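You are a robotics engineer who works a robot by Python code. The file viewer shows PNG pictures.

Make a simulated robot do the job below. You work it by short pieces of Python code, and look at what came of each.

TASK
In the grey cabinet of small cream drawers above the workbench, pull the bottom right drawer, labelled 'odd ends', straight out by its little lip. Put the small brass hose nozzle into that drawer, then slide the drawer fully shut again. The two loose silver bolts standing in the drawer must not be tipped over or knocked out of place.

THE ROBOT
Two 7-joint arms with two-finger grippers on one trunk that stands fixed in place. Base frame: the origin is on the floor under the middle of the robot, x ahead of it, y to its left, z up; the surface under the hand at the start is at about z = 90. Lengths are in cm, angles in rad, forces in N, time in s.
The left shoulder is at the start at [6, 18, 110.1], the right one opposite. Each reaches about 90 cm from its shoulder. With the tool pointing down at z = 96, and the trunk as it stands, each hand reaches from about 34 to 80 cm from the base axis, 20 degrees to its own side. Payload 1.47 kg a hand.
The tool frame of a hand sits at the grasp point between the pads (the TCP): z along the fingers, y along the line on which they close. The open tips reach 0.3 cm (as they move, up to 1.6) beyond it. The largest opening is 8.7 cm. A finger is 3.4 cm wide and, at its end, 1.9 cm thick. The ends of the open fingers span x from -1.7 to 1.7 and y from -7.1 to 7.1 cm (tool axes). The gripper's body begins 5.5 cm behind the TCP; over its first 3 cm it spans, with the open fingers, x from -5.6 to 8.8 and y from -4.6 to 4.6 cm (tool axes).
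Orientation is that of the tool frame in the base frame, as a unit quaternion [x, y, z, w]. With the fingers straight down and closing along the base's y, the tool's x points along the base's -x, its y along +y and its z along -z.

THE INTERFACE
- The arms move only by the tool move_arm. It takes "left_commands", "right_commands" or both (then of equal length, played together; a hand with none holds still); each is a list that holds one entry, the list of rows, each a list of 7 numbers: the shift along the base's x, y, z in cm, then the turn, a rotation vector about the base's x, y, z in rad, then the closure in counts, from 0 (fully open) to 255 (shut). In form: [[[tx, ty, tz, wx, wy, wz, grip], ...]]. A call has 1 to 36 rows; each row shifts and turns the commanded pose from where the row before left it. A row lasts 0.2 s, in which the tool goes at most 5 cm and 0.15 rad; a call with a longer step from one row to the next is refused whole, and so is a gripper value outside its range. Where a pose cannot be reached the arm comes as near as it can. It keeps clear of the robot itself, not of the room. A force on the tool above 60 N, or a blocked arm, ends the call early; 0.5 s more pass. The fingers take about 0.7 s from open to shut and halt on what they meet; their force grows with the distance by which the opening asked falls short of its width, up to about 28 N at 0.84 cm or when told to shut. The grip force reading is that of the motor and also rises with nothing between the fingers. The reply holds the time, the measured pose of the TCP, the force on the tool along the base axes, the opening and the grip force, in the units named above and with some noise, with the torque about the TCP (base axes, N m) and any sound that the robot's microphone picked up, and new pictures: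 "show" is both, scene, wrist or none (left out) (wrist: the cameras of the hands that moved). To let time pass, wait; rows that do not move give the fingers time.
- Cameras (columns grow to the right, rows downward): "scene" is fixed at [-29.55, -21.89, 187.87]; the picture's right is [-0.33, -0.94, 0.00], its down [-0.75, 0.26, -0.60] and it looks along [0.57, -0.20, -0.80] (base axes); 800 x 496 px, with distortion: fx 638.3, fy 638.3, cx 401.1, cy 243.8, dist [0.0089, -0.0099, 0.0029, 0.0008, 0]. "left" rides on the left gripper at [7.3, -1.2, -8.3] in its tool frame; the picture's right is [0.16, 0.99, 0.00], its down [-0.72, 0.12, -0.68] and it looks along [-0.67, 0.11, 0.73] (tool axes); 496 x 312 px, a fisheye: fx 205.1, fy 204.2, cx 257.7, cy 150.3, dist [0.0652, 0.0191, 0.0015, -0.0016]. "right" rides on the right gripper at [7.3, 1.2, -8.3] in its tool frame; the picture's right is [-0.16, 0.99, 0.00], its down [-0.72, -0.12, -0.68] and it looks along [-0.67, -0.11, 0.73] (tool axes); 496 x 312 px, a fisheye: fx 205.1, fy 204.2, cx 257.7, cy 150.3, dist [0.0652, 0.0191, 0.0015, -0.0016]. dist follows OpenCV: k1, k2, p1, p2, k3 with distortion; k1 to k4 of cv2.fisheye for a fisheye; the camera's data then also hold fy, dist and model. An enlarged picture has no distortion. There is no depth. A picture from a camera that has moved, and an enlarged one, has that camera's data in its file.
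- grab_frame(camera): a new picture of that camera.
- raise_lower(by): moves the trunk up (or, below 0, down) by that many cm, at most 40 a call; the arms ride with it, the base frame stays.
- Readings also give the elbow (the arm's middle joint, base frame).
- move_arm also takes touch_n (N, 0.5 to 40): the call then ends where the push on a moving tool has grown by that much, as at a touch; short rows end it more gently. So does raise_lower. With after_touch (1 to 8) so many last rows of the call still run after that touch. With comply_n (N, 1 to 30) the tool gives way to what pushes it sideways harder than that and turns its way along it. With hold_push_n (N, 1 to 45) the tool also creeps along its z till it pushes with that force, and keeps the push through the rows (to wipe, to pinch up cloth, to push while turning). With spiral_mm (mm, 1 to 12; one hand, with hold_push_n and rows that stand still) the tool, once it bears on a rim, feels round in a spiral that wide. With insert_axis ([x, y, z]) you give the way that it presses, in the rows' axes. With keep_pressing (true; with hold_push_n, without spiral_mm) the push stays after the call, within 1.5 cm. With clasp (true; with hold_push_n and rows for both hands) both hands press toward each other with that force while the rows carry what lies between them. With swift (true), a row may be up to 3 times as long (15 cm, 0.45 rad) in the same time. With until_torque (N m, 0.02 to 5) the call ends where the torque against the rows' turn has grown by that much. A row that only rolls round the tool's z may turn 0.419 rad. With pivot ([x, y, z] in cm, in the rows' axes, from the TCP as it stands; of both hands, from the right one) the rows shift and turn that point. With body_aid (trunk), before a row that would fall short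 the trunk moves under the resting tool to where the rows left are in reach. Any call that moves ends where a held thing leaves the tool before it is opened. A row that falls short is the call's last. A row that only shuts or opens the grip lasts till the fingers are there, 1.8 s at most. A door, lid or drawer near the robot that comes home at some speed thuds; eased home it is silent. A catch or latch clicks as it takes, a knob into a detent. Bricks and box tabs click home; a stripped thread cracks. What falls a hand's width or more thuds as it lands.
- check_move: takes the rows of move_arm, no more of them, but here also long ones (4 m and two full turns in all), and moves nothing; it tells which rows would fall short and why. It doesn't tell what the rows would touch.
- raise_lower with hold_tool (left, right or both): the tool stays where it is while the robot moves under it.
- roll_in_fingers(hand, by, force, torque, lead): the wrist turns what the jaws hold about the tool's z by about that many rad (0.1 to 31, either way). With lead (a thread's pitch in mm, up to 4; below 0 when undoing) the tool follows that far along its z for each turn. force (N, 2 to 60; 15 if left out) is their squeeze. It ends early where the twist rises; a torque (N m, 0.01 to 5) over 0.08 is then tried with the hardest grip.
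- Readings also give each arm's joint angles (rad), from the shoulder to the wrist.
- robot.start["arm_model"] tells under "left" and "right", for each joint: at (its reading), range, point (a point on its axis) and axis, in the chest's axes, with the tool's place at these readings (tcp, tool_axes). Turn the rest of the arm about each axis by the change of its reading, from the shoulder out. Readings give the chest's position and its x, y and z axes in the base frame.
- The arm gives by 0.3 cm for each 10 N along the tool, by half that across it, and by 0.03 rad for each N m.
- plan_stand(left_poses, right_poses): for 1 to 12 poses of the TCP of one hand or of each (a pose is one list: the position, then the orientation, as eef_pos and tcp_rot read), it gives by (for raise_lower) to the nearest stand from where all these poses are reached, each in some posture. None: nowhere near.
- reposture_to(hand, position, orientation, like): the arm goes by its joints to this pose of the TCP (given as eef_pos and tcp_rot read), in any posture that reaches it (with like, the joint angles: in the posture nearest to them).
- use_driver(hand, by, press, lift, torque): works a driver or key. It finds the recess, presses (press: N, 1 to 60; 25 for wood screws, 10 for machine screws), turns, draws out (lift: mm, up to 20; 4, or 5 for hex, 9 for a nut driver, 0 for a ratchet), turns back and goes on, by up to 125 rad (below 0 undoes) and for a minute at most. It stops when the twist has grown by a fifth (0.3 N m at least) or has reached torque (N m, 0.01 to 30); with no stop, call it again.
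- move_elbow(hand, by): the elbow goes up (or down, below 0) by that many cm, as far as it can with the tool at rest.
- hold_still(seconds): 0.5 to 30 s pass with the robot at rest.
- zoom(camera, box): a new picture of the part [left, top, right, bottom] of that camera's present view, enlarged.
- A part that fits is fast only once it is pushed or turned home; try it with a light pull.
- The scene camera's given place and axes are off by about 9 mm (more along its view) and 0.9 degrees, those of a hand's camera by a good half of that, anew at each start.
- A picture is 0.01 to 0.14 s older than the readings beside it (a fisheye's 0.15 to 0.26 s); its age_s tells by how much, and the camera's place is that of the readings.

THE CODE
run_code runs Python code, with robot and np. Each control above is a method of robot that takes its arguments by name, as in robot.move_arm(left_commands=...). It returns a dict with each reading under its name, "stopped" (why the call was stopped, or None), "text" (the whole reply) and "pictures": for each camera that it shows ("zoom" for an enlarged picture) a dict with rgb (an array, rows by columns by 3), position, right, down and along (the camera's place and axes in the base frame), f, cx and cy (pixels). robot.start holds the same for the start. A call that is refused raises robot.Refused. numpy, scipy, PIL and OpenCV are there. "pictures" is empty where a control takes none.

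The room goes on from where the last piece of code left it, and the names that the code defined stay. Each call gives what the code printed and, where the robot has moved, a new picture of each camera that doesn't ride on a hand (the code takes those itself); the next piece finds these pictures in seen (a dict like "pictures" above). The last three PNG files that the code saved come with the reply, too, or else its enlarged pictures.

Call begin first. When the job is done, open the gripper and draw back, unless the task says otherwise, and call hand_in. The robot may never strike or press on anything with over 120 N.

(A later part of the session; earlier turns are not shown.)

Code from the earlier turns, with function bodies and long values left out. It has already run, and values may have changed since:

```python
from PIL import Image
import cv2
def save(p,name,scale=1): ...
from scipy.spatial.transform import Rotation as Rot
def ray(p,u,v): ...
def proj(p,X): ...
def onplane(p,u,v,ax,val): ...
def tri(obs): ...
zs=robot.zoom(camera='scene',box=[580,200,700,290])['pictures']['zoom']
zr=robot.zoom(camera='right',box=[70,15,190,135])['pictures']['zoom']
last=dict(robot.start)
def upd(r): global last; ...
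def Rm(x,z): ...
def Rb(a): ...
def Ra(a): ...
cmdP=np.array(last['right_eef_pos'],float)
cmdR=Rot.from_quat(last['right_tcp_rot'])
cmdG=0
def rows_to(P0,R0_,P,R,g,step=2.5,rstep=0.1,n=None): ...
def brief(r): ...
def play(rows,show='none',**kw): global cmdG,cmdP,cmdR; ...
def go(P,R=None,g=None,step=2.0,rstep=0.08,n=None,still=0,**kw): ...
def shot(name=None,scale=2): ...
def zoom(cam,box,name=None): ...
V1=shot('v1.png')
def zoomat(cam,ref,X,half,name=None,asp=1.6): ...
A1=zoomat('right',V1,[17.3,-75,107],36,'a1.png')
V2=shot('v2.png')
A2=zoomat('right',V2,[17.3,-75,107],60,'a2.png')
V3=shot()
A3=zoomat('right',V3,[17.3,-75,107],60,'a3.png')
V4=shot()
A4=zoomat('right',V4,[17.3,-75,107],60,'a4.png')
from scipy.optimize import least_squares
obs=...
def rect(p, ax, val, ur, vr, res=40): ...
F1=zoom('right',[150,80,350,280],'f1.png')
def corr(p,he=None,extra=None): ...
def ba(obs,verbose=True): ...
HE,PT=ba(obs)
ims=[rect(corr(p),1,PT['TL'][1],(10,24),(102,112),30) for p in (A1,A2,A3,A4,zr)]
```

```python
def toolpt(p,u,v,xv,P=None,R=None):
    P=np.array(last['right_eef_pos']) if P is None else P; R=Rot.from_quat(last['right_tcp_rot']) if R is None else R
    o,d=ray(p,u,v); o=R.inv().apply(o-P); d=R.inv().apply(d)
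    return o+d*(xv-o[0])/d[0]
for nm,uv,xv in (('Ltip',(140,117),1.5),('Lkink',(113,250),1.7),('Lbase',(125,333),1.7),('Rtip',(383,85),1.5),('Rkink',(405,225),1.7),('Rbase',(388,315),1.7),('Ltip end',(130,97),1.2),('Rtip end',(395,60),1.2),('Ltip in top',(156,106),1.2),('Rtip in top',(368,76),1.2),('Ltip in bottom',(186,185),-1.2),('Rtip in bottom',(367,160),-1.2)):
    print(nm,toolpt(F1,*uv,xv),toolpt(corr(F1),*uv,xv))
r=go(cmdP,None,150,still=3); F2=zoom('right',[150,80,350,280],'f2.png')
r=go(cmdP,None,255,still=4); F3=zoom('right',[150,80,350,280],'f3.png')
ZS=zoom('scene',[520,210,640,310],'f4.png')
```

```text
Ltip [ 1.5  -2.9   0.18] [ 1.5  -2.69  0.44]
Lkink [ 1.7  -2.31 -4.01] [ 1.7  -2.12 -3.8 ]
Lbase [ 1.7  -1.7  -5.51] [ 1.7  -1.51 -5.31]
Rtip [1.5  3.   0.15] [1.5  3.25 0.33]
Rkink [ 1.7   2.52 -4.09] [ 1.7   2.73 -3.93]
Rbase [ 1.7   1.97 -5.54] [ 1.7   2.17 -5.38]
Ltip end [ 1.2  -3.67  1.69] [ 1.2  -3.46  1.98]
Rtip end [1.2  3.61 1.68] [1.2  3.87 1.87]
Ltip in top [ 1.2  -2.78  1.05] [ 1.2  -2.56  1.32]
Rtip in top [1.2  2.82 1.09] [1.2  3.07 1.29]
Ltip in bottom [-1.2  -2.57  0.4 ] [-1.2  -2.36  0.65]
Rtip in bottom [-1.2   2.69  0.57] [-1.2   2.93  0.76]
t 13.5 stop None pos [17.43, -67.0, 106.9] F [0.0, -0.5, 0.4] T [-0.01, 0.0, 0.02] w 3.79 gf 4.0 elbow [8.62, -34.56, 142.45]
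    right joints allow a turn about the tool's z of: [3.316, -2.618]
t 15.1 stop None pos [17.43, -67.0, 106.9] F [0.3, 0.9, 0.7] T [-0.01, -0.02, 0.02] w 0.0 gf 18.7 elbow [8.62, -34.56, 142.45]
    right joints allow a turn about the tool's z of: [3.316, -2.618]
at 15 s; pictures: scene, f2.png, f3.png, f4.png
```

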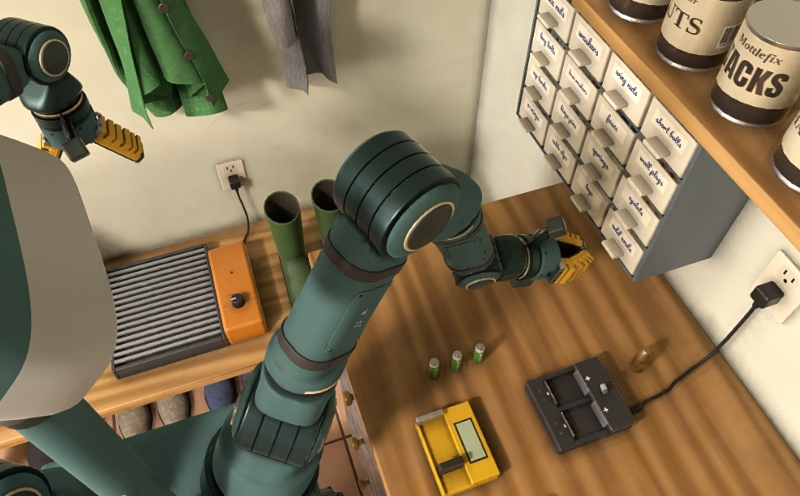

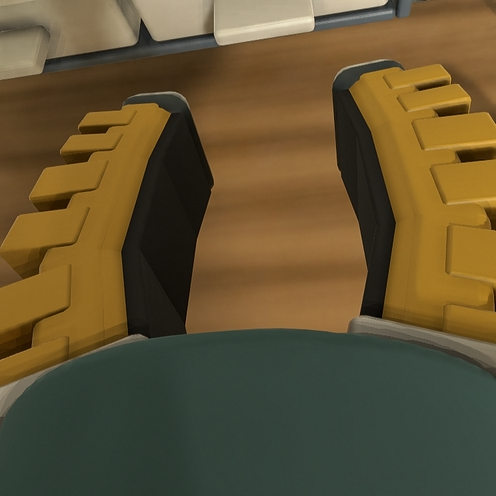

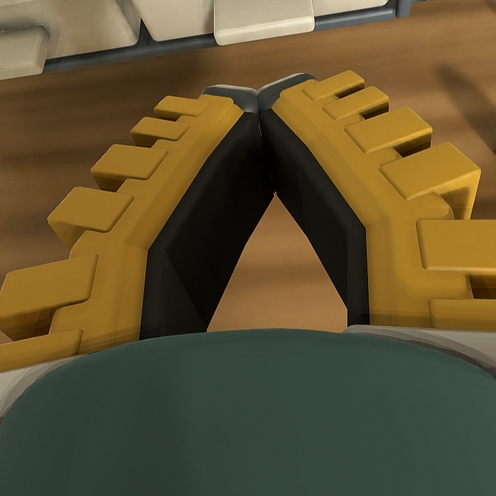

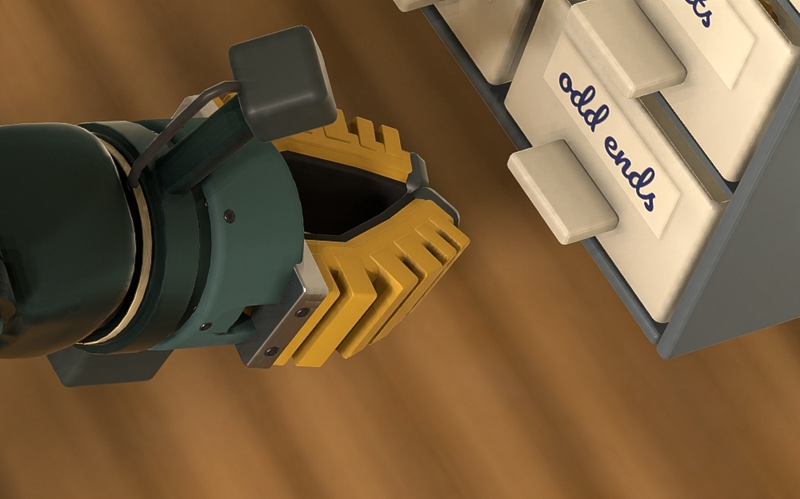

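```python
print('closed')
for uv in ((153,110),(130,135),(91,172),(47,221),(0,295),(365,80),(389,98),(431,129),(481,175),(258,92),(260,115)): print(uv,toolpt(F3,*uv,1.7))
print(toolpt(F3,275,192,-1.4))
print('3.79')
for uv in ((78,125),(60,153),(30,193),(0,248),(450,75),(471,97),(122,103),(404,65),(170,113),(350,90),(123,250),(397,222)): print(uv,toolpt(F2,*uv,1.7))
print('open')
for uv in ((222,325),(224,358),(230,400),(232,455),(245,515),(831,250),(830,285),(829,318),(822,370),(815,420),(298,285),(740,225)): print(uv,toolpt(V2,uv[0]/2,uv[1]/2,1.7,np.array([17.33,-67.01,107.01]),Rb(20)))
for dz in (0,):
  for a in (10,15,20):
    R=Rb(a); P=[np.array(p) for p in ([17.4,-69,105.7],[17.4,-73.2,105.7],[17.4,-64,105.7],[17.4,-63,105.7],[17.4,-62,105.7],[17.4,-61,105.7],[17.4,-60,105.7])]
    rows=rows_to(cmdP,cmdR,P[0],R,0,n=1)
    for i in range(len(P)-1): rows+=rows_to(P[i],R,P[i+1],R,0,n=1)
    print(a,robot.check_move(right_commands=[rows])['text'])
```

```text
closed
(153, 110) [ 1.7  -2.47  0.1 ]
(130, 135) [ 1.7  -2.82 -0.79]
(91, 172) [ 1.7  -3.39 -1.91]
(47, 221) [ 1.7  -3.85 -3.17]
(0, 295) [ 1.7  -4.04 -4.7 ]
(365, 80) [1.7  2.6  0.15]
(389, 98) [ 1.7   2.98 -0.67]
(431, 129) [ 1.7   3.53 -1.86]
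(481, 175) [ 1.7   3.98 -3.21]
(258, 92) [1.7  0.11 0.26]
(260, 115) [ 1.7   0.17 -0.68]
[-1.4   0.04 -0.09]
3.79
(78, 125) [ 1.7  -4.32 -0.11]
(60, 153) [ 1.7  -4.39 -1.13]
(30, 193) [ 1.7  -4.58 -2.34]
(0, 248) [ 1.7  -4.54 -3.71]
(450, 75) [ 1.7   4.41 -0.11]
(471, 97) [ 1.7   4.56 -1.01]
(122, 103) [ 1.7  -3.39  0.61]
(404, 65) [1.7  3.57 0.56]
(170, 113) [ 1.7  -2.   -0.12]
(350, 90) [ 1.7   2.22 -0.17]
(123, 250) [ 1.7  -2.11 -4.03]
(397, 222) [ 1.7   2.43 -4.02]
open
(222, 325) [ 1.7  -7.73 -1.73]
(224, 358) [ 1.7  -6.87 -2.97]
(230, 400) [ 1.7  -5.93 -4.23]
(232, 455) [ 1.7  -5.17 -5.53]
(245, 515) [ 1.7  -4.32 -6.67]
(831, 250) [ 1.7   7.66 -1.75]
(830, 285) [ 1.7   6.92 -2.86]
(829, 318) [ 1.7   6.37 -3.72]
(822, 370) [ 1.7   5.58 -4.83]
(815, 420) [ 1.7   4.99 -5.71]
(298, 285) [ 1.7  -5.64 -0.51]
(740, 225) [ 1.7   5.84 -0.45]
10 right hand would fall short: row 6, 7 (row 6: joint 4 at its end (1 is at the shoulder); short by 0.6 cm and 0.0 rad; the last pose is in reach with the trunk moved by -10.0 cm; with body_aid the robot looks for a place from which the rows are in reach)
15 right hand would fall short: row 7 (row 7: joint 4 at its end (1 is at the shoulder); short by 1.2 cm and 0.0 rad; the last pose is in reach with the trunk moved by -10.0 cm; with body_aid the robot looks for a place from which the rows are in reach)
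20 right hand would fall short: row 7 (row 7: joint 4 at its end (1 is at the shoulder); short by 0.6 cm and 0.0 rad; the last pose is in reach with the trunk moved by -5.0 cm; with body_aid the robot looks for a place from which the rows are in reach)
at 15 s; pictures: scene
```

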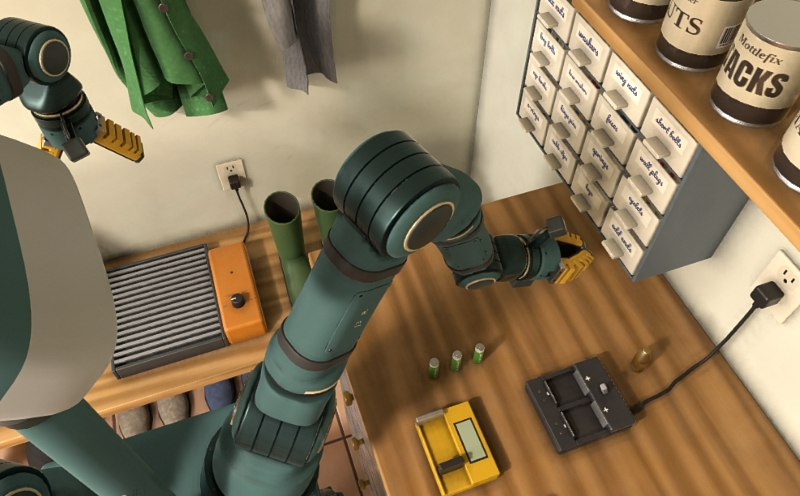

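```python
r=go([17.4,-67,105.7],Rb(12),115,still=3)
r=go([17.4,-70.6,105.7],Rb(12),115,step=0.6,still=3)
B1=zoom('right',[150,40,350,240],'b1.png')
ZS=zoom('scene',[560,195,680,295],'b2.png')
V6=shot('v6.png')
for nm,uv in (('tcp',cmdP),): print(proj(B1,uv))
```

```text
t 16.2 stop None pos [17.45, -67.09, 105.57] F [1.2, -0.1, -0.4] T [-0.02, 0.01, 0.0] w 4.97 gf 4.7 elbow [12.28, -36.35, 141.21]
    right joints allow a turn about the tool's z of: [3.142, -3.316]
t 18.1 stop None pos [17.49, -70.67, 105.58] F [0.1, -0.9, 0.3] T [-0.04, 0.0, 0.02] w 4.97 gf 4.3 elbow [13.42, -37.54, 140.4]
    right joints allow a turn about the tool's z of: [3.142, -3.316]
[267.11 267.77]
at 18 s; pictures: scene, b1.png, b2.png, v6.png
```

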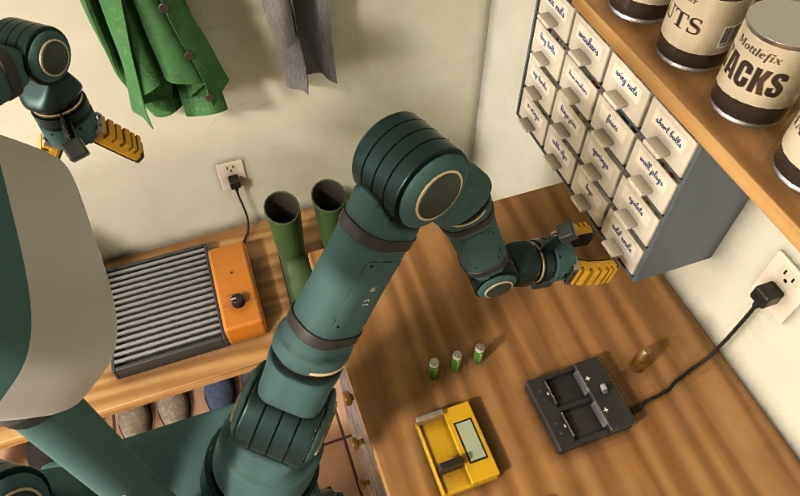

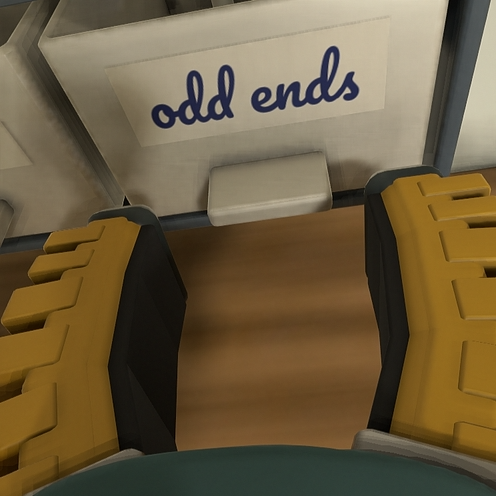

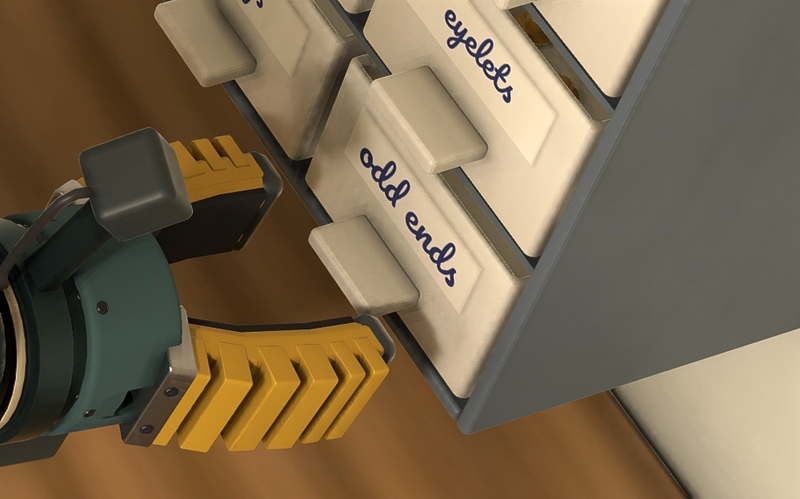

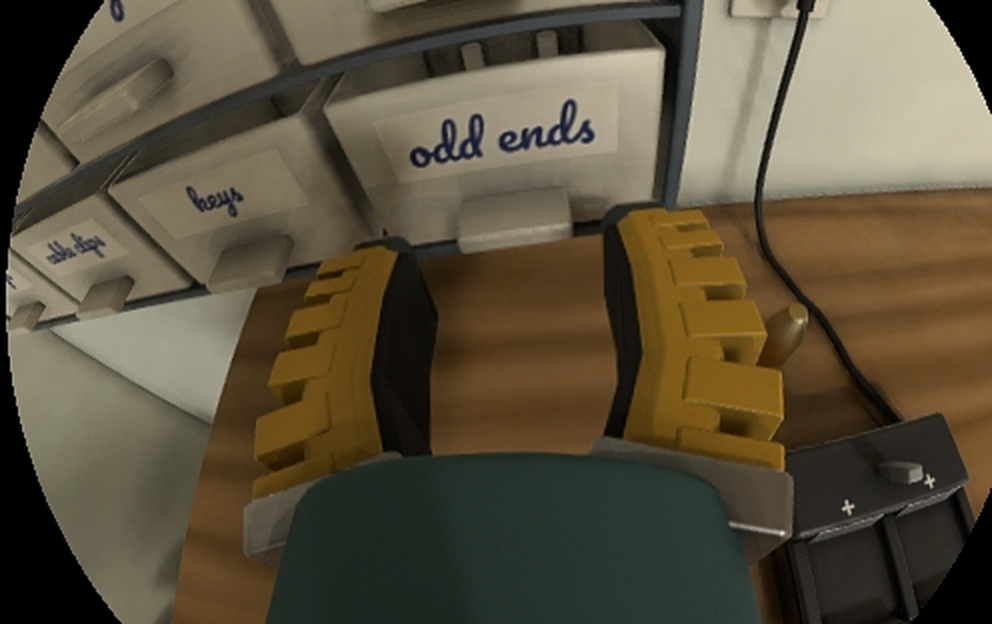

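```python
for k,uv in {'TL':(104,68),'TR':(390,15),'BR':(385,110),'BL':(141,147),'lipRootL':(210,167),'lipRootR':(326,151),'lipOutBL':(211,226),'lipOutBR':(331,209)}.items(): obs[k].append((B1,*uv))
Rt=Rot.from_quat(last['right_tcp_rot']); Pt=np.array(last['right_eef_pos'])
print(Rt.inv().apply(B1['position']-Pt), [Rt.inv().apply(B1[k]).round(4).tolist() for k in('right','down','along')], Rt.inv().apply(V6['position']-Pt))
CT=dict(position=np.array([7.3,1.2,-8.3]),right=np.array([-0.1578,0.9874,0]),down=np.array([-0.7244,-0.1157,-0.6796]),along=np.array([-0.671,-0.1075,0.7336]))
def astool(p): q=dict(p); q.update(CT); return q
pairs=[(F1,(140,117),(383,85)),(F1,(113,250),(405,225)),(F3,(153,110),(365,80)),(F3,(130,135),(389,98)),(F3,(91,172),(431,129)),(F3,(47,221),(481,175)),(F2,(78,125),(450,75)),(F2,(60,153),(471,97)),(F2,(123,250),(397,222)),(F3,(275,192),(275,192)),(F3,(258,92),(258,92))]
def ba2(obs,verbose=True):
    keys=list(obs); views=[]
    for k in keys:
        for p,u,v in obs[k]:
            if not any(p is w for w in views): views.append(p)
    vi=lambda p:[i for i,w in enumerate(views) if w is p][0]
    X0=np.array([tri(obs[k])[0] for k in keys]); nv=len(views)
    def res(x):
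        he=x[:6]; E=x[6:6+6*nv].reshape(nv,6); X=x[6+6*nv:].reshape(-1,3)
        out=list(he[:3]/0.35)+list(he[3:]/0.007)+list((E[:,:3]/0.07).ravel())+list((E[:,3:]/0.003).ravel())
        C=[corr(p,he,E[i]) for i,p in enumerate(views)]
        for j,k in enumerate(keys):
            for p,u,v in obs[k]:
                out+=list((proj(C[vi(p)],X[j])-[u,v])/1.5)
        for i,(p,a,b) in enumerate(pairs):
            q=corr(astool(p),he); xv=-1.4 if i==9 else 1.6
            A=onplane(q,*a,0,xv); B=onplane(q,*b,0,xv)
            out+=[(A[1]+B[1])/2/0.05,(A[2]-B[2])/0.12]
        return np.array(out)
    s=least_squares(res,np.r_[np.zeros(6+6*nv),X0.ravel()],loss='soft_l1',f_scale=2)
    cov=np.linalg.inv(s.jac.T@s.jac); sd=np.sqrt(np.diag(cov))
    X=s.x[6+6*nv:].reshape(-1,3); SD=sd[6+6*nv:].reshape(-1,3)
    if verbose:
        print('he',s.x[:3],np.degrees(s.x[3:6]),'sd',sd[:3],np.degrees(sd[3:6]),'rms',np.sqrt(np.mean(s.fun**2)))
        for k,x,d in zip(keys,X,SD): print(k,x,d)
    return s.x[:6],dict(zip(keys,X))
HE,PT=ba2(obs)
```

```text
[ 7.44  1.31 -8.48] [[-0.157, 0.9876, -0.0014], [-0.7248, -0.1163, -0.6791], [-0.6708, -0.1056, 0.7341]] [ 7.44  1.31 -8.48]
he [-0.05 -0.12  0.29] [0.38 0.46 0.24] sd [0.05 0.13 0.23] [0.33 0.25 0.18] rms 0.5132766927654799
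TL [ 20.79 -75.   109.19] [0.08 0.16 0.19]
TR [ 13.86 -74.83 109.28] [0.07 0.16 0.2 ]
BR [ 13.86 -74.68 106.98] [0.07 0.18 0.22]
BL [ 20.78 -74.78 106.88] [0.08 0.17 0.21]
boltL [ 18.81 -86.11 104.98] [0.12 0.38 0.24]
boltR [ 14.93 -85.8  105.14] [0.11 0.37 0.24]
lipRootL [ 19.03 -74.78 105.74] [0.08 0.18 0.22]
lipRootR [ 15.54 -74.79 105.73] [0.07 0.19 0.22]
lipOutBL [ 19.05 -72.84 105.28] [0.08 0.17 0.23]
lipOutBR [ 15.58 -72.78 105.38] [0.07 0.17 0.23]
at 18 s; pictures: none, as the robot has not moved
```

```python
r=go([17.23,-70.6,105.75],Rb(12),115,still=1)
r=go([17.23,-72.8,105.75],Rb(12),115,step=0.2,touch_n=3)
r=upd(robot.hold_still(seconds=0.6)); brief(r)
B2=zoom('right',[150,40,350,240],'b1.png')
ZS=zoom('scene',[560,195,680,295],'b2.png')
```

```text
t 18.7 stop None pos [17.36, -70.77, 105.86] F [-0.2, 0.8, 0.4] T [-0.02, 0.0, 0.03] w 4.97 gf 4.4 elbow [13.3, -37.13, 140.29]
    right joints allow a turn about the tool's z of: [3.142, -3.316]
t 21.6 stop None pos [17.31, -72.85, 105.92] F [-0.1, 0.5, -1.1] T [0.01, -0.01, -0.01] w 4.97 gf 4.3 elbow [13.86, -38.37, 139.34]
    right joints allow a turn about the tool's z of: [3.142, -3.142]
t 22.2 stop None pos [17.34, -72.82, 105.93] F [0.8, 0.1, 1.0] T [-0.03, -0.01, 0.0] w 4.97 gf 4.3 elbow [13.86, -38.37, 139.34]
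at 22 s; pictures: scene, b1.png, b2.png
```

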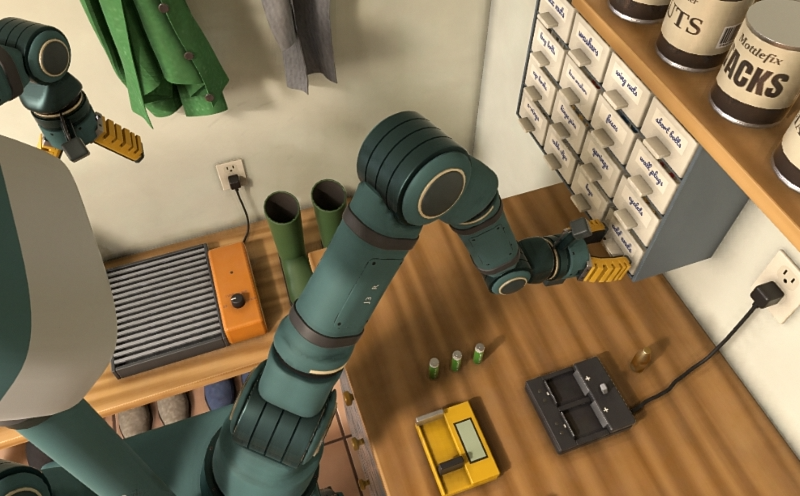

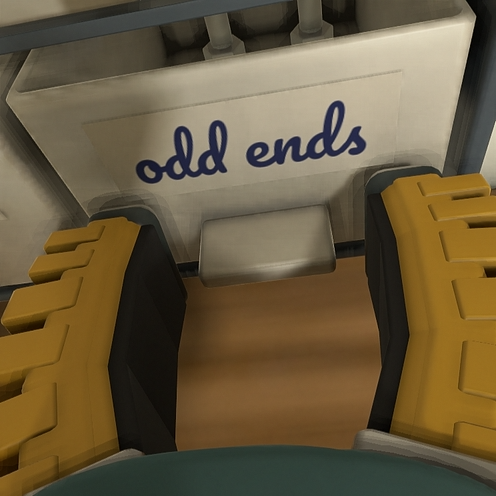

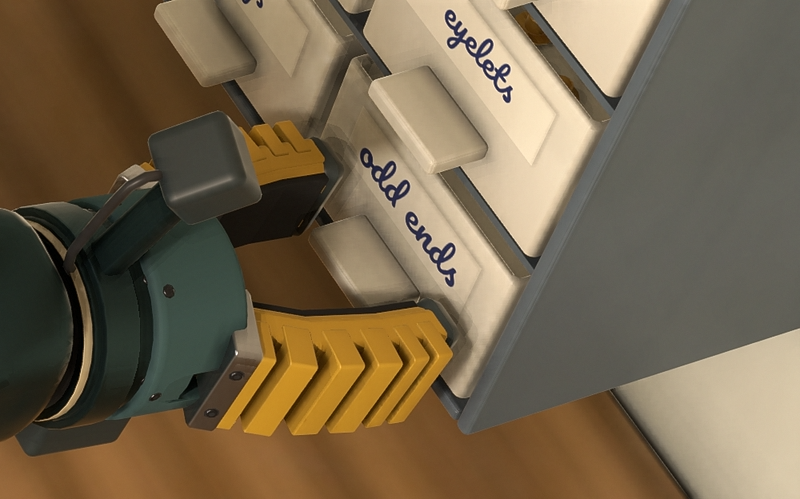

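```python
y0=cmdP.copy()
r=go([17.23,-73.7,105.7],Rb(12),115,step=0.07,touch_n=2.5)
r=upd(robot.hold_still(seconds=0.6)); brief(r)
B2=zoom('right',[150,40,350,240],'b1.png')
ZS=zoom('scene',[560,195,680,295],'b2.png')
print(cmdP)
```

```text
t 25.1 stop stopped in row 12 (right hand): the force on the tool changed by as much as was asked; the commanded pose now lies on the row's line, as far along as the tool got pos [17.46, -73.37, 105.76] F [0.8, 0.7, 0.3] T [-0.03, -0.01, -0.01] w 4.97 gf 4.3 elbow [14.35, -38.47, 139.34]
    right joints allow a turn about the tool's z of: [3.142, -3.142]
    stopped in row 12 (right hand): the force on the tool changed by as much as was asked; the commanded pose now lies on the row's line, as far along as the tool got
t 25.6 stop None pos [17.46, -73.37, 105.76] F [-0.2, 0.0, -0.1] T [0.0, -0.02, 0.03] w 4.97 gf 4.0 elbow [14.35, -38.47, 139.34]
[ 17.46 -73.37 105.76]
at 26 s; pictures: scene, b1.png, b2.png
```

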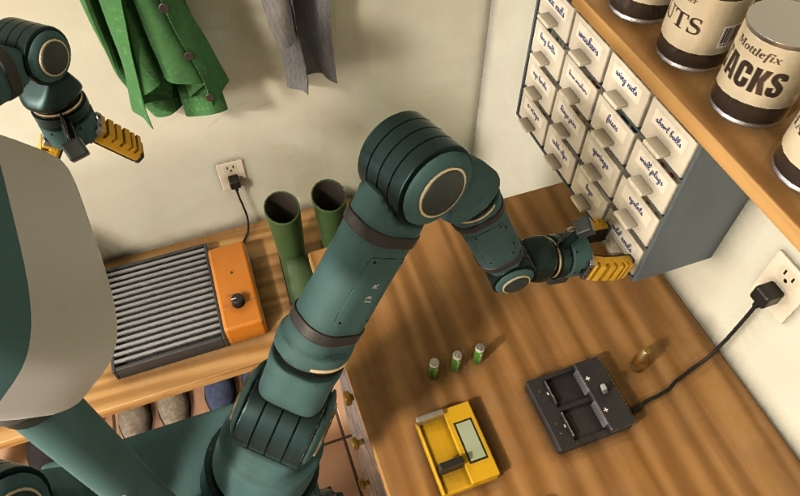

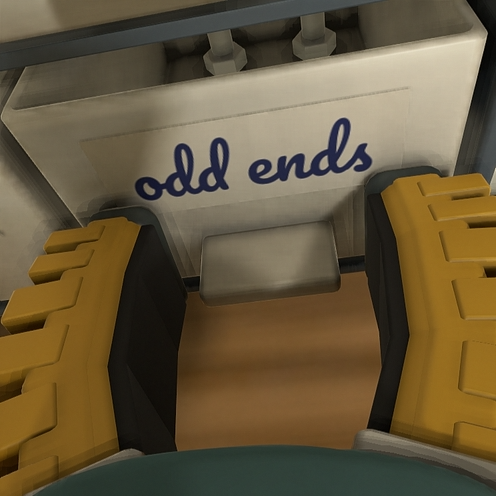

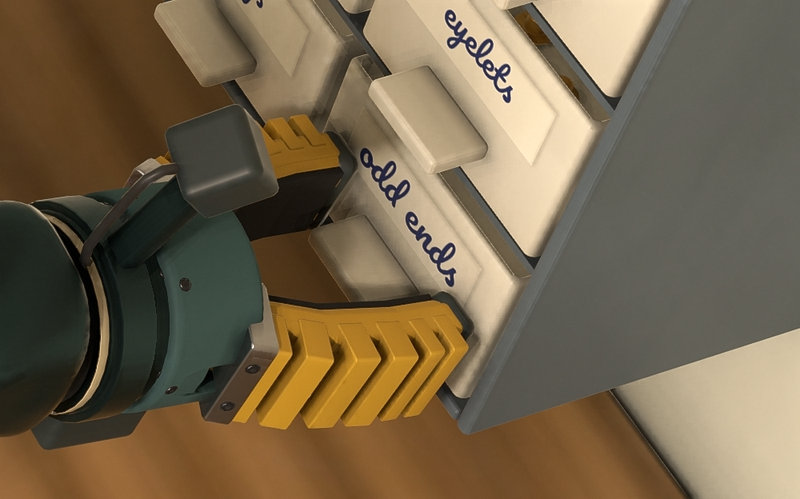

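```python
REF_closed_scene=ZS; REF_closed_wrist=B2
cmdR=Rb(12); cmdP=np.array([17.4,-73.4,105.72])
r=go([17.27,-73.05,105.72],None,115,n=2,still=1)
r=play([[0,0,0,0,0,0,g] for g in (130,145,148,148,148)])
B3=zoom('right',[150,40,350,240],'b0.png')
r=play([[0,0,0,0,0,0,g] for g in (160,172,172,172,172)])
r=upd(robot.hold_still(seconds=0.6)); brief(r)
B4=zoom('right',[150,40,350,240],'b1.png')
ZS=zoom('scene',[560,195,680,295],'b2.png')
```

```text
t 26.3 stop None pos [17.31, -73.04, 105.64] F [0.1, -0.1, -0.3] T [0.03, 0.0, 0.0] w 4.97 gf 4.1 elbow [13.68, -38.02, 139.22]
    right joints allow a turn about the tool's z of: [3.142, -3.142]
t 28.1 stop None pos [17.3, -73.05, 105.63] F [-0.7, 0.1, 0.8] T [0.02, 0.0, 0.03] w 3.88 gf 4.7 elbow [14.08, -38.11, 139.5]
    right joints allow a turn about the tool's z of: [3.142, -3.142]
t 29.9 stop None pos [17.43, -73.0, 105.79] F [1.5, 1.6, 0.6] T [0.07, -0.08, 0.0] w 3.27 gf 15.4 elbow [13.97, -38.03, 139.39]
    right joints allow a turn about the tool's z of: [3.142, -3.142]
t 30.5 stop None pos [17.43, -73.0, 105.79] F [2.2, 1.7, 0.9] T [0.03, -0.06, -0.01] w 3.27 gf 15.2 elbow [13.97, -38.03, 139.39]
at 31 s; pictures: scene, b0.png, b1.png, b2.png
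```

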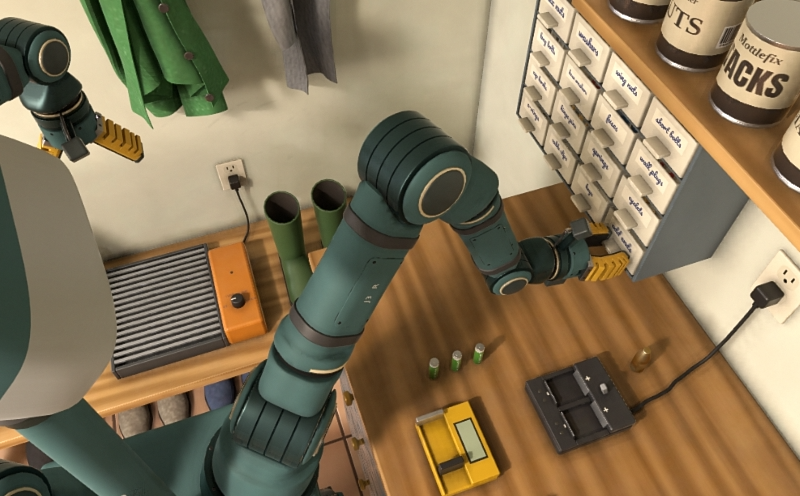

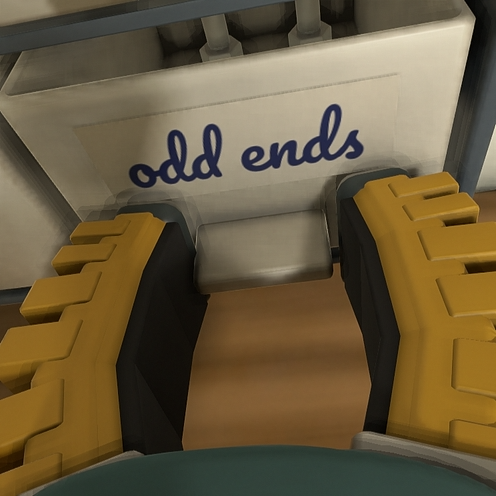

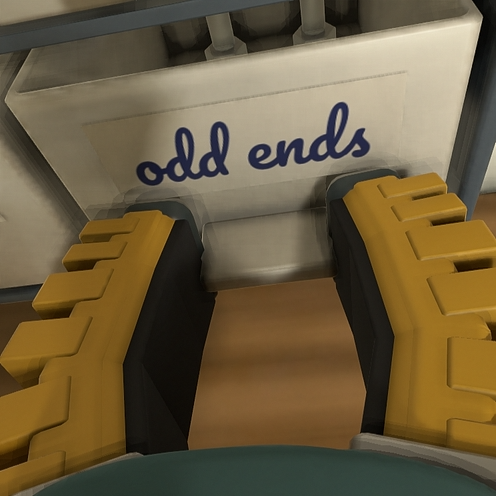

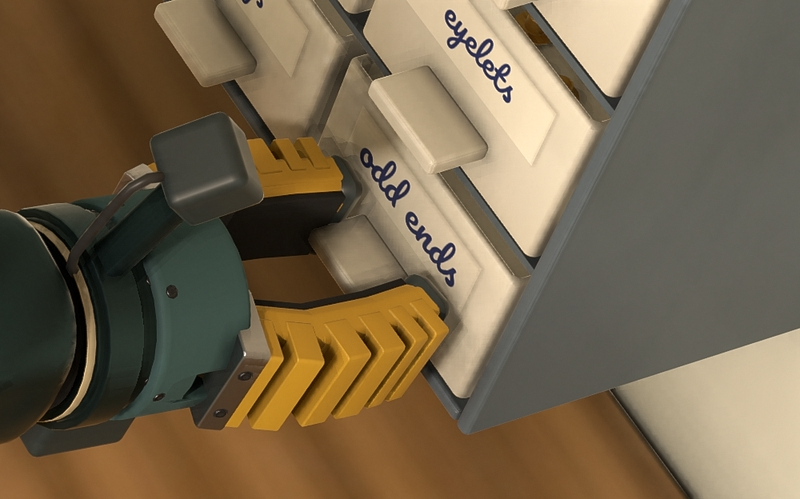

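```python
def smooth(d,n,g=None):
    g=cmdG if g is None else g
    t=np.linspace(0,1,n+1); s=(1-np.cos(np.pi*t))/2
    return [[*map(float,np.array(d)*k),0,0,0,g] for k in np.diff(s)]
r=play(smooth([0.06,0.6,0],16)+[[0,0,0,0,0,0,cmdG]]*3)
B5=zoom('right',[150,10,350,210],'b0.png')
if abs(r['right_force'][1])<5:
    r=play(smooth([0,1.0,0],16)+[[0,0,0,0,0,0,cmdG]]*3)
    B6=zoom('right',[150,10,350,210],'b1.png')
ZS=zoom('scene',[560,195,680,295],'b2.png')
```

```text
t 34.4 stop None pos [17.37, -72.48, 105.64] F [1.5, -0.8, -0.6] T [0.04, -0.1, -0.03] w 3.24 gf 14.4 elbow [13.79, -37.96, 139.56]
    right joints allow a turn about the tool's z of: [3.142, -3.142]
t 38.3 stop None pos [17.46, -71.4, 105.78] F [2.2, 0.1, 0.0] T [0.01, -0.05, -0.01] w 3.24 gf 15.0 elbow [13.74, -37.81, 139.82]
    right joints allow a turn about the tool's z of: [3.142, -3.142]
at 38 s; pictures: scene, b0.png, b1.png, b2.png
```

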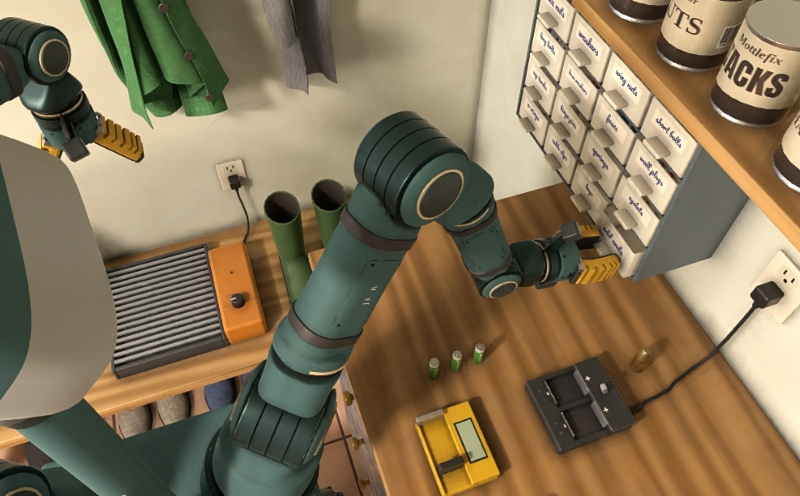

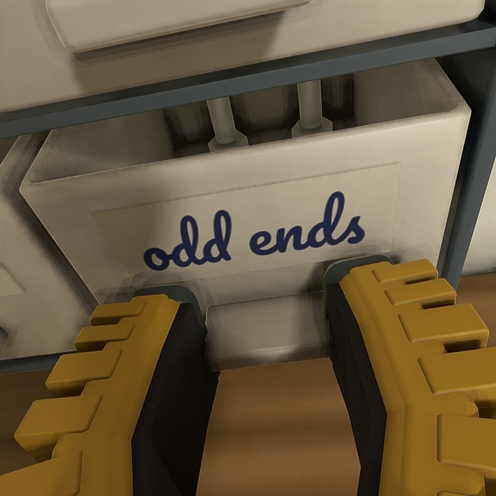

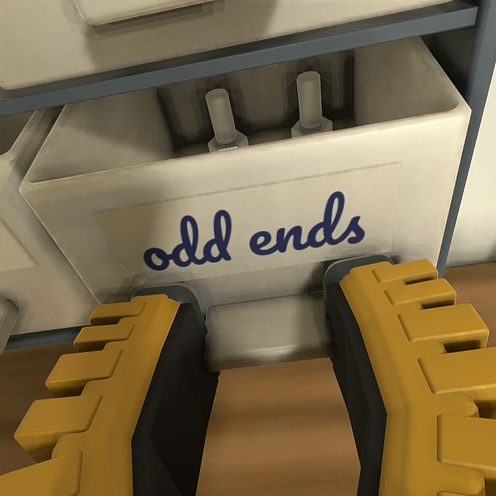

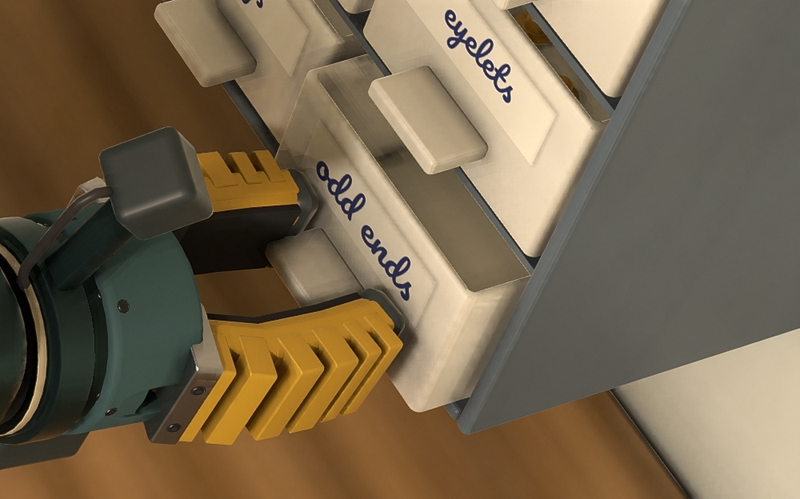

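```python
REF_bolts=B6
r=play(smooth([0.04,4.4,0],32)+[[0,0,0,0,0,0,cmdG]]*3)
B7=zoom('right',[150,10,350,210],'b1.png')
ZS=zoom('scene',[540,195,680,305],'b2.png')
print(cmdP)
```

```text
t 45.4 stop None pos [17.26, -67.02, 105.7] F [0.8, -1.8, -0.8] T [0.01, -0.02, -0.03] w 3.2 gf 14.6 elbow [12.44, -36.48, 140.95]
    right joints allow a turn about the tool's z of: [3.142, -3.316]
[ 17.37 -67.05 105.72]
at 45 s; pictures: scene, b1.png, b2.png
```

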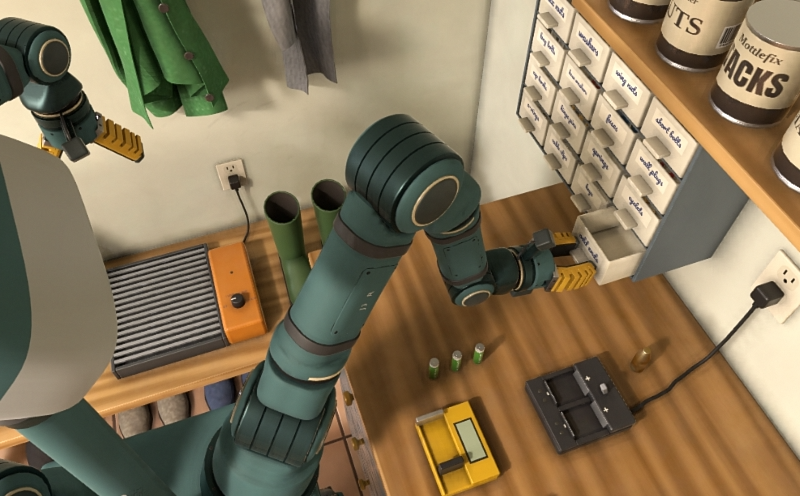

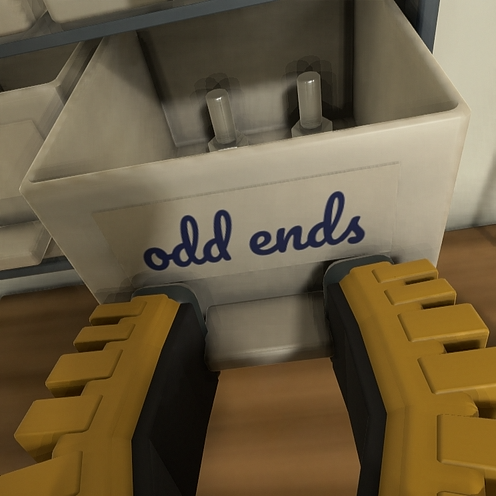

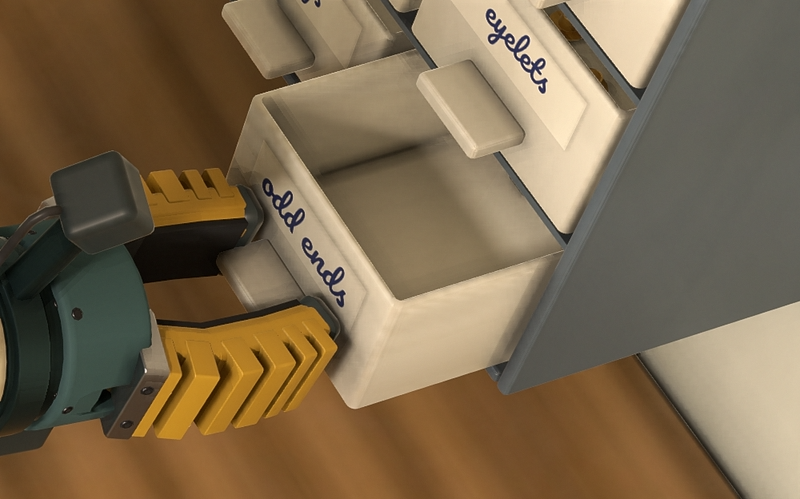

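```python
q=corr(B7)
for nm,uv in (('back floor L',(176,146)),('back floor R',(355,118))): print(nm,onplane(q,*uv,2,104.1),onplane(q,*uv,0,21.95 if 'L' in nm[-1] else 12.75))
print('back top L',onplane(q,137,30,2,110.25),onplane(q,137,30,0,21.95))
for nm,uv in (('front top L',(20,188)),('front top R',(470,108)),('inner L',(30,181)),('inner R',(459,105))): print(nm,onplane(q,*uv,1,-68.8 if 'front' in nm else -69.0))
for nm,uv,y in (('bolt top L',(217,92),-80.1),('bolt top R',(308,75),-79.8)): print(nm,onplane(q,*uv,1,y))
```

```text
back floor L [ 21.73 -82.03 104.1 ] [ 21.95 -82.87 103.69]
back floor R [ 12.67 -81.68 104.1 ] [ 12.75 -81.2  104.33]
back top L [ 20.45 -77.11 110.25] [ 21.95 -82.91 108.8 ]
front top L [ 21.8  -68.8  110.16]
front top R [ 12.7 -68.8 110.2]
inner L [ 21.63 -69.   110.16]
inner R [ 12.84 -69.   110.19]
bolt top L [ 18.78 -80.1  106.93]
bolt top R [ 14.93 -79.8  107.04]
at 45 s; pictures: none, as the robot has not moved
```

```python
r=play(smooth([0,2.0,0],22)+[[0,0,0,0,0,0,cmdG]]*3)
if r['right_force'][1]>-3.5:
    r=play([[0,0.065,0,0,0,0,cmdG]]*20,touch_n=4)
    r=upd(robot.hold_still(seconds=0.6)); brief(r)
B8=zoom('right',[150,10,350,210],'b1.png')
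ZS=zoom('scene',[530,195,680,315],'b2.png')
print(cmdP)
```

```text
t 50.5 stop None pos [17.33, -64.99, 105.7] F [2.0, 0.1, 1.0] T [0.01, -0.03, 0.02] w 3.2 gf 13.7 elbow [11.78, -36.04, 141.52]
    right joints allow a turn about the tool's z of: [3.142, -3.316]
t 54.8 stop None pos [17.39, -63.7, 105.69] F [3.0, -0.3, 0.9] T [0.01, -0.04, -0.03] w 3.2 gf 14.0 elbow [11.15, -35.54, 141.51]
    right joints allow a turn about the tool's z of: [3.142, -3.491]
t 55.4 stop None pos [17.39, -63.69, 105.69] F [3.0, -0.4, -1.2] T [0.04, -0.04, -0.01] w 3.2 gf 13.8 elbow [11.15, -35.54, 141.51]
[ 17.37 -63.75 105.72]
at 55 s; pictures: scene, b1.png, b2.png
```

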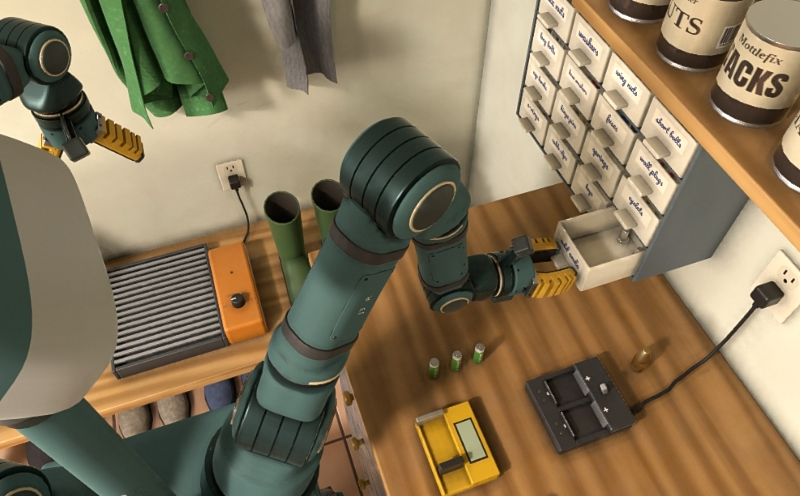

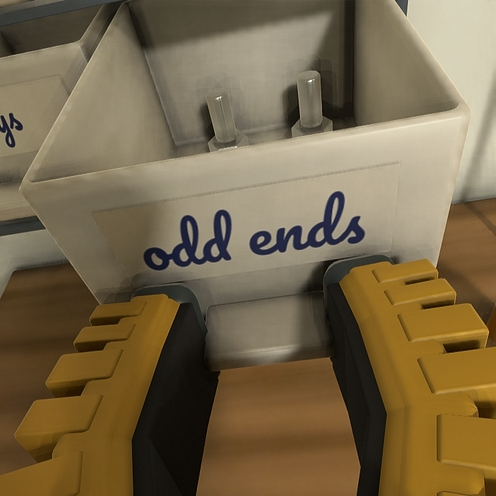

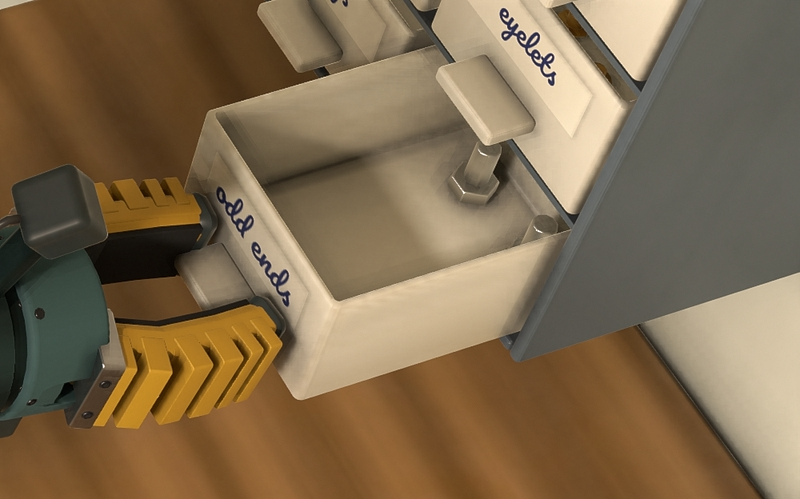

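```python
OPEN_P=cmdP.copy()
r=play(smooth([0.08,0,0],3)+[[0,0,0,0,0,0,cmdG]]*3)
OPEN_P=cmdP.copy()
r=play([[0,0,0,0,0,0,g] for g in (160,148,136,124,115,115,115,115)])
B9=zoom('right',[150,10,350,210],'b1.png')
ZS=zoom('scene',[530,195,680,315],'b2.png')
```

```text
t 56.7 stop None pos [17.39, -63.69, 105.69] F [2.9, -1.0, 0.0] T [0.0, -0.05, -0.03] w 3.2 gf 13.8 elbow [11.15, -35.54, 141.51]
    right joints allow a turn about the tool's z of: [3.142, -3.491]
t 59.2 stop None pos [17.34, -63.65, 105.71] F [-0.5, 0.1, -0.6] T [0.0, 0.02, 0.0] w 4.9 gf 4.2 elbow [11.15, -35.54, 141.51]
    right joints allow a turn about the tool's z of: [3.142, -3.491]
at 59 s; pictures: scene, b1.png, b2.png
```

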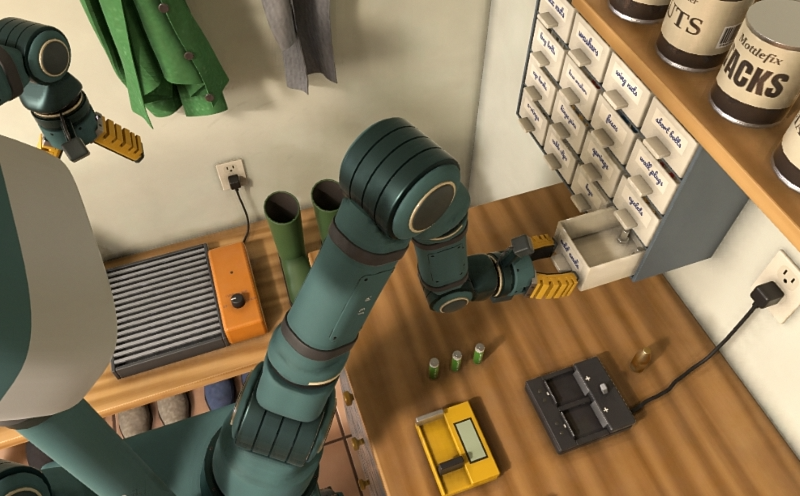

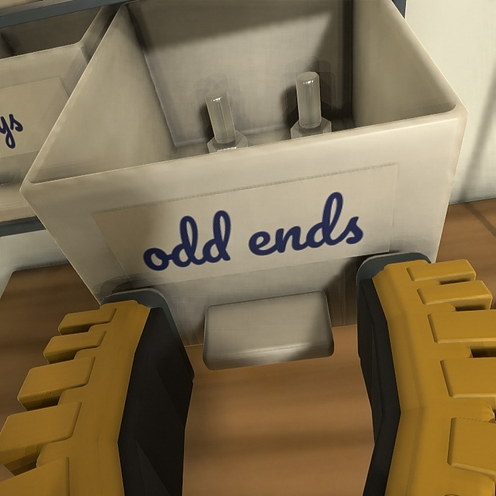

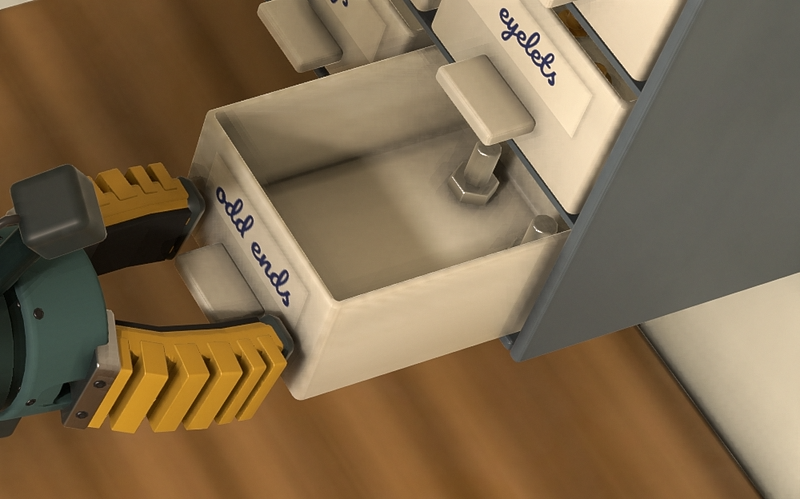

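```python
REF_open_scene=ZS
r=go([17.42,-62.4,105.9],Rb(14),115,step=0.4)
r=go([17.42,-62.0,114.5],Rb(25),115,step=1.2,still=3)
V7=shot(); C1=zoom('right',[150,10,370,230],'c1.png')
r=go([17.42,-65,115],Rb(35),115,step=1.2,still=3)
V8=shot('v8.png'); C2=zoom('right',[150,50,370,270],'c2.png')
```

```text
t 60.5 stop None pos [17.34, -62.23, 105.94] F [-0.4, -0.8, 0.5] T [-0.03, 0.0, 0.0] w 4.9 gf 3.8 elbow [9.76, -34.97, 142.43]
    right joints allow a turn about the tool's z of: [3.142, -2.793]
t 62.7 stop None pos [17.32, -61.73, 114.47] F [-0.2, 0.2, 0.1] T [-0.03, -0.01, 0.01] w 4.9 gf 4.5 elbow [-2.29, -27.37, 144.49]
    right joints allow a turn about the tool's z of: [4.887, -2.269]
t 64.0 stop None pos [17.35, -64.79, 115.02] F [0.5, 0.6, 0.8] T [0.03, 0.02, 0.01] w 4.9 gf 3.5 elbow [-1.44, -27.97, 144.31]
    right joints allow a turn about the tool's z of: [4.363, -1.745]
at 64 s; pictures: scene, c1.png, v8.png, c2.png
```

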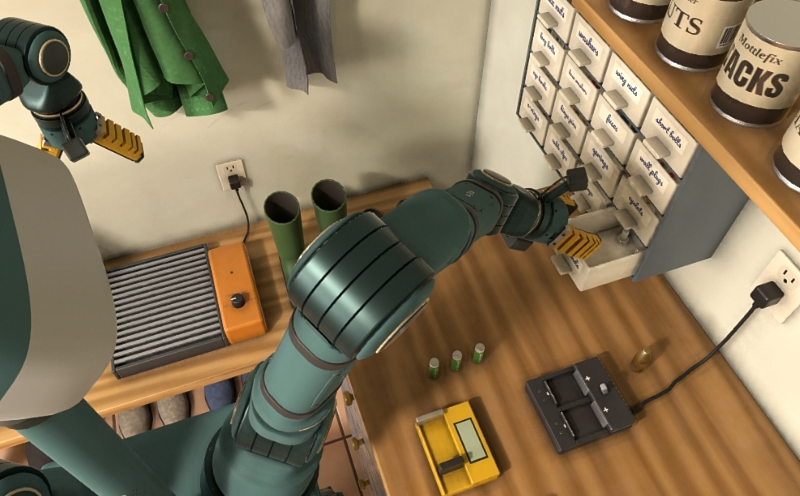

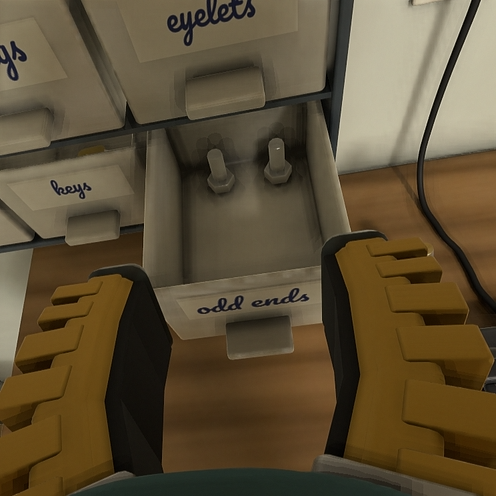

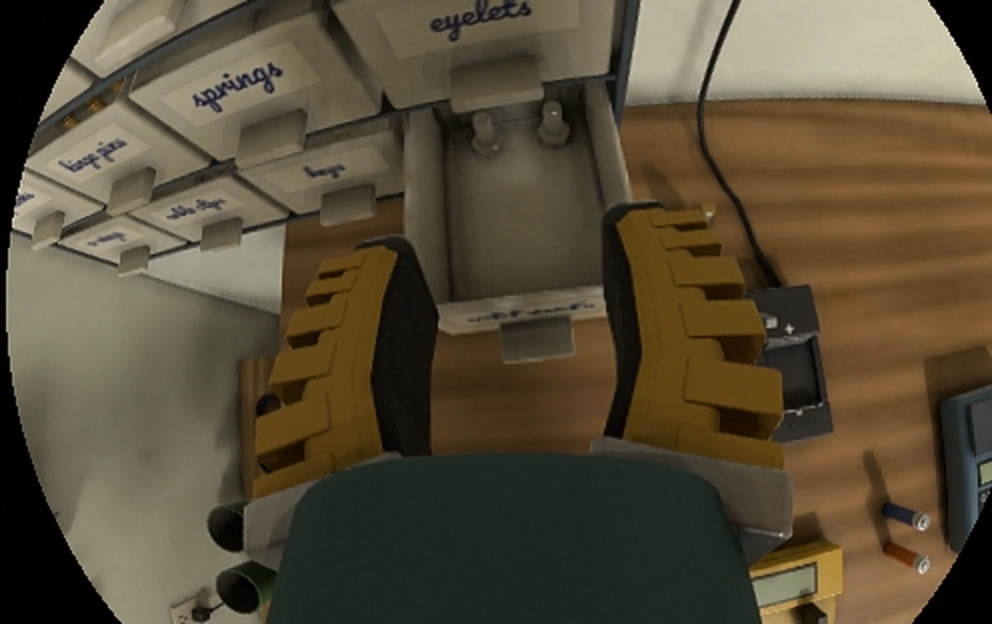

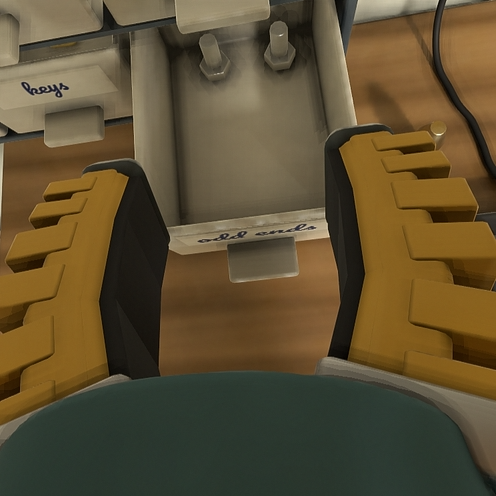

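```python
r=go([17.42,-65,115],Rb(35),0,still=4)
V9=shot(); C3=zoom('right',[180,25,350,195],'c1.png')
r=go([10,-65,115],Rb(35),0,step=1.5,still=3)
V10=shot('v10.png'); C4=zoomat('right',V10,[17.4,-70,108],75,'c2.png',1)
```

```text
t 65.6 stop None pos [17.35, -64.78, 115.02] F [0.5, -0.2, 0.0] T [-0.01, -0.06, 0.01] w 8.73 gf 0.1 elbow [-1.44, -27.97, 144.31]
    right joints allow a turn about the tool's z of: [4.363, -1.745]
t 67.3 stop None pos [9.92, -64.94, 115.15] F [0.3, -0.2, 0.2] T [0.03, -0.01, -0.03] w 8.73 gf 0.1 elbow [-5.05, -24.82, 144.33]
    right joints allow a turn about the tool's z of: [4.887, -2.793]
at 67 s; pictures: scene, c1.png, v10.png, c2.png
```

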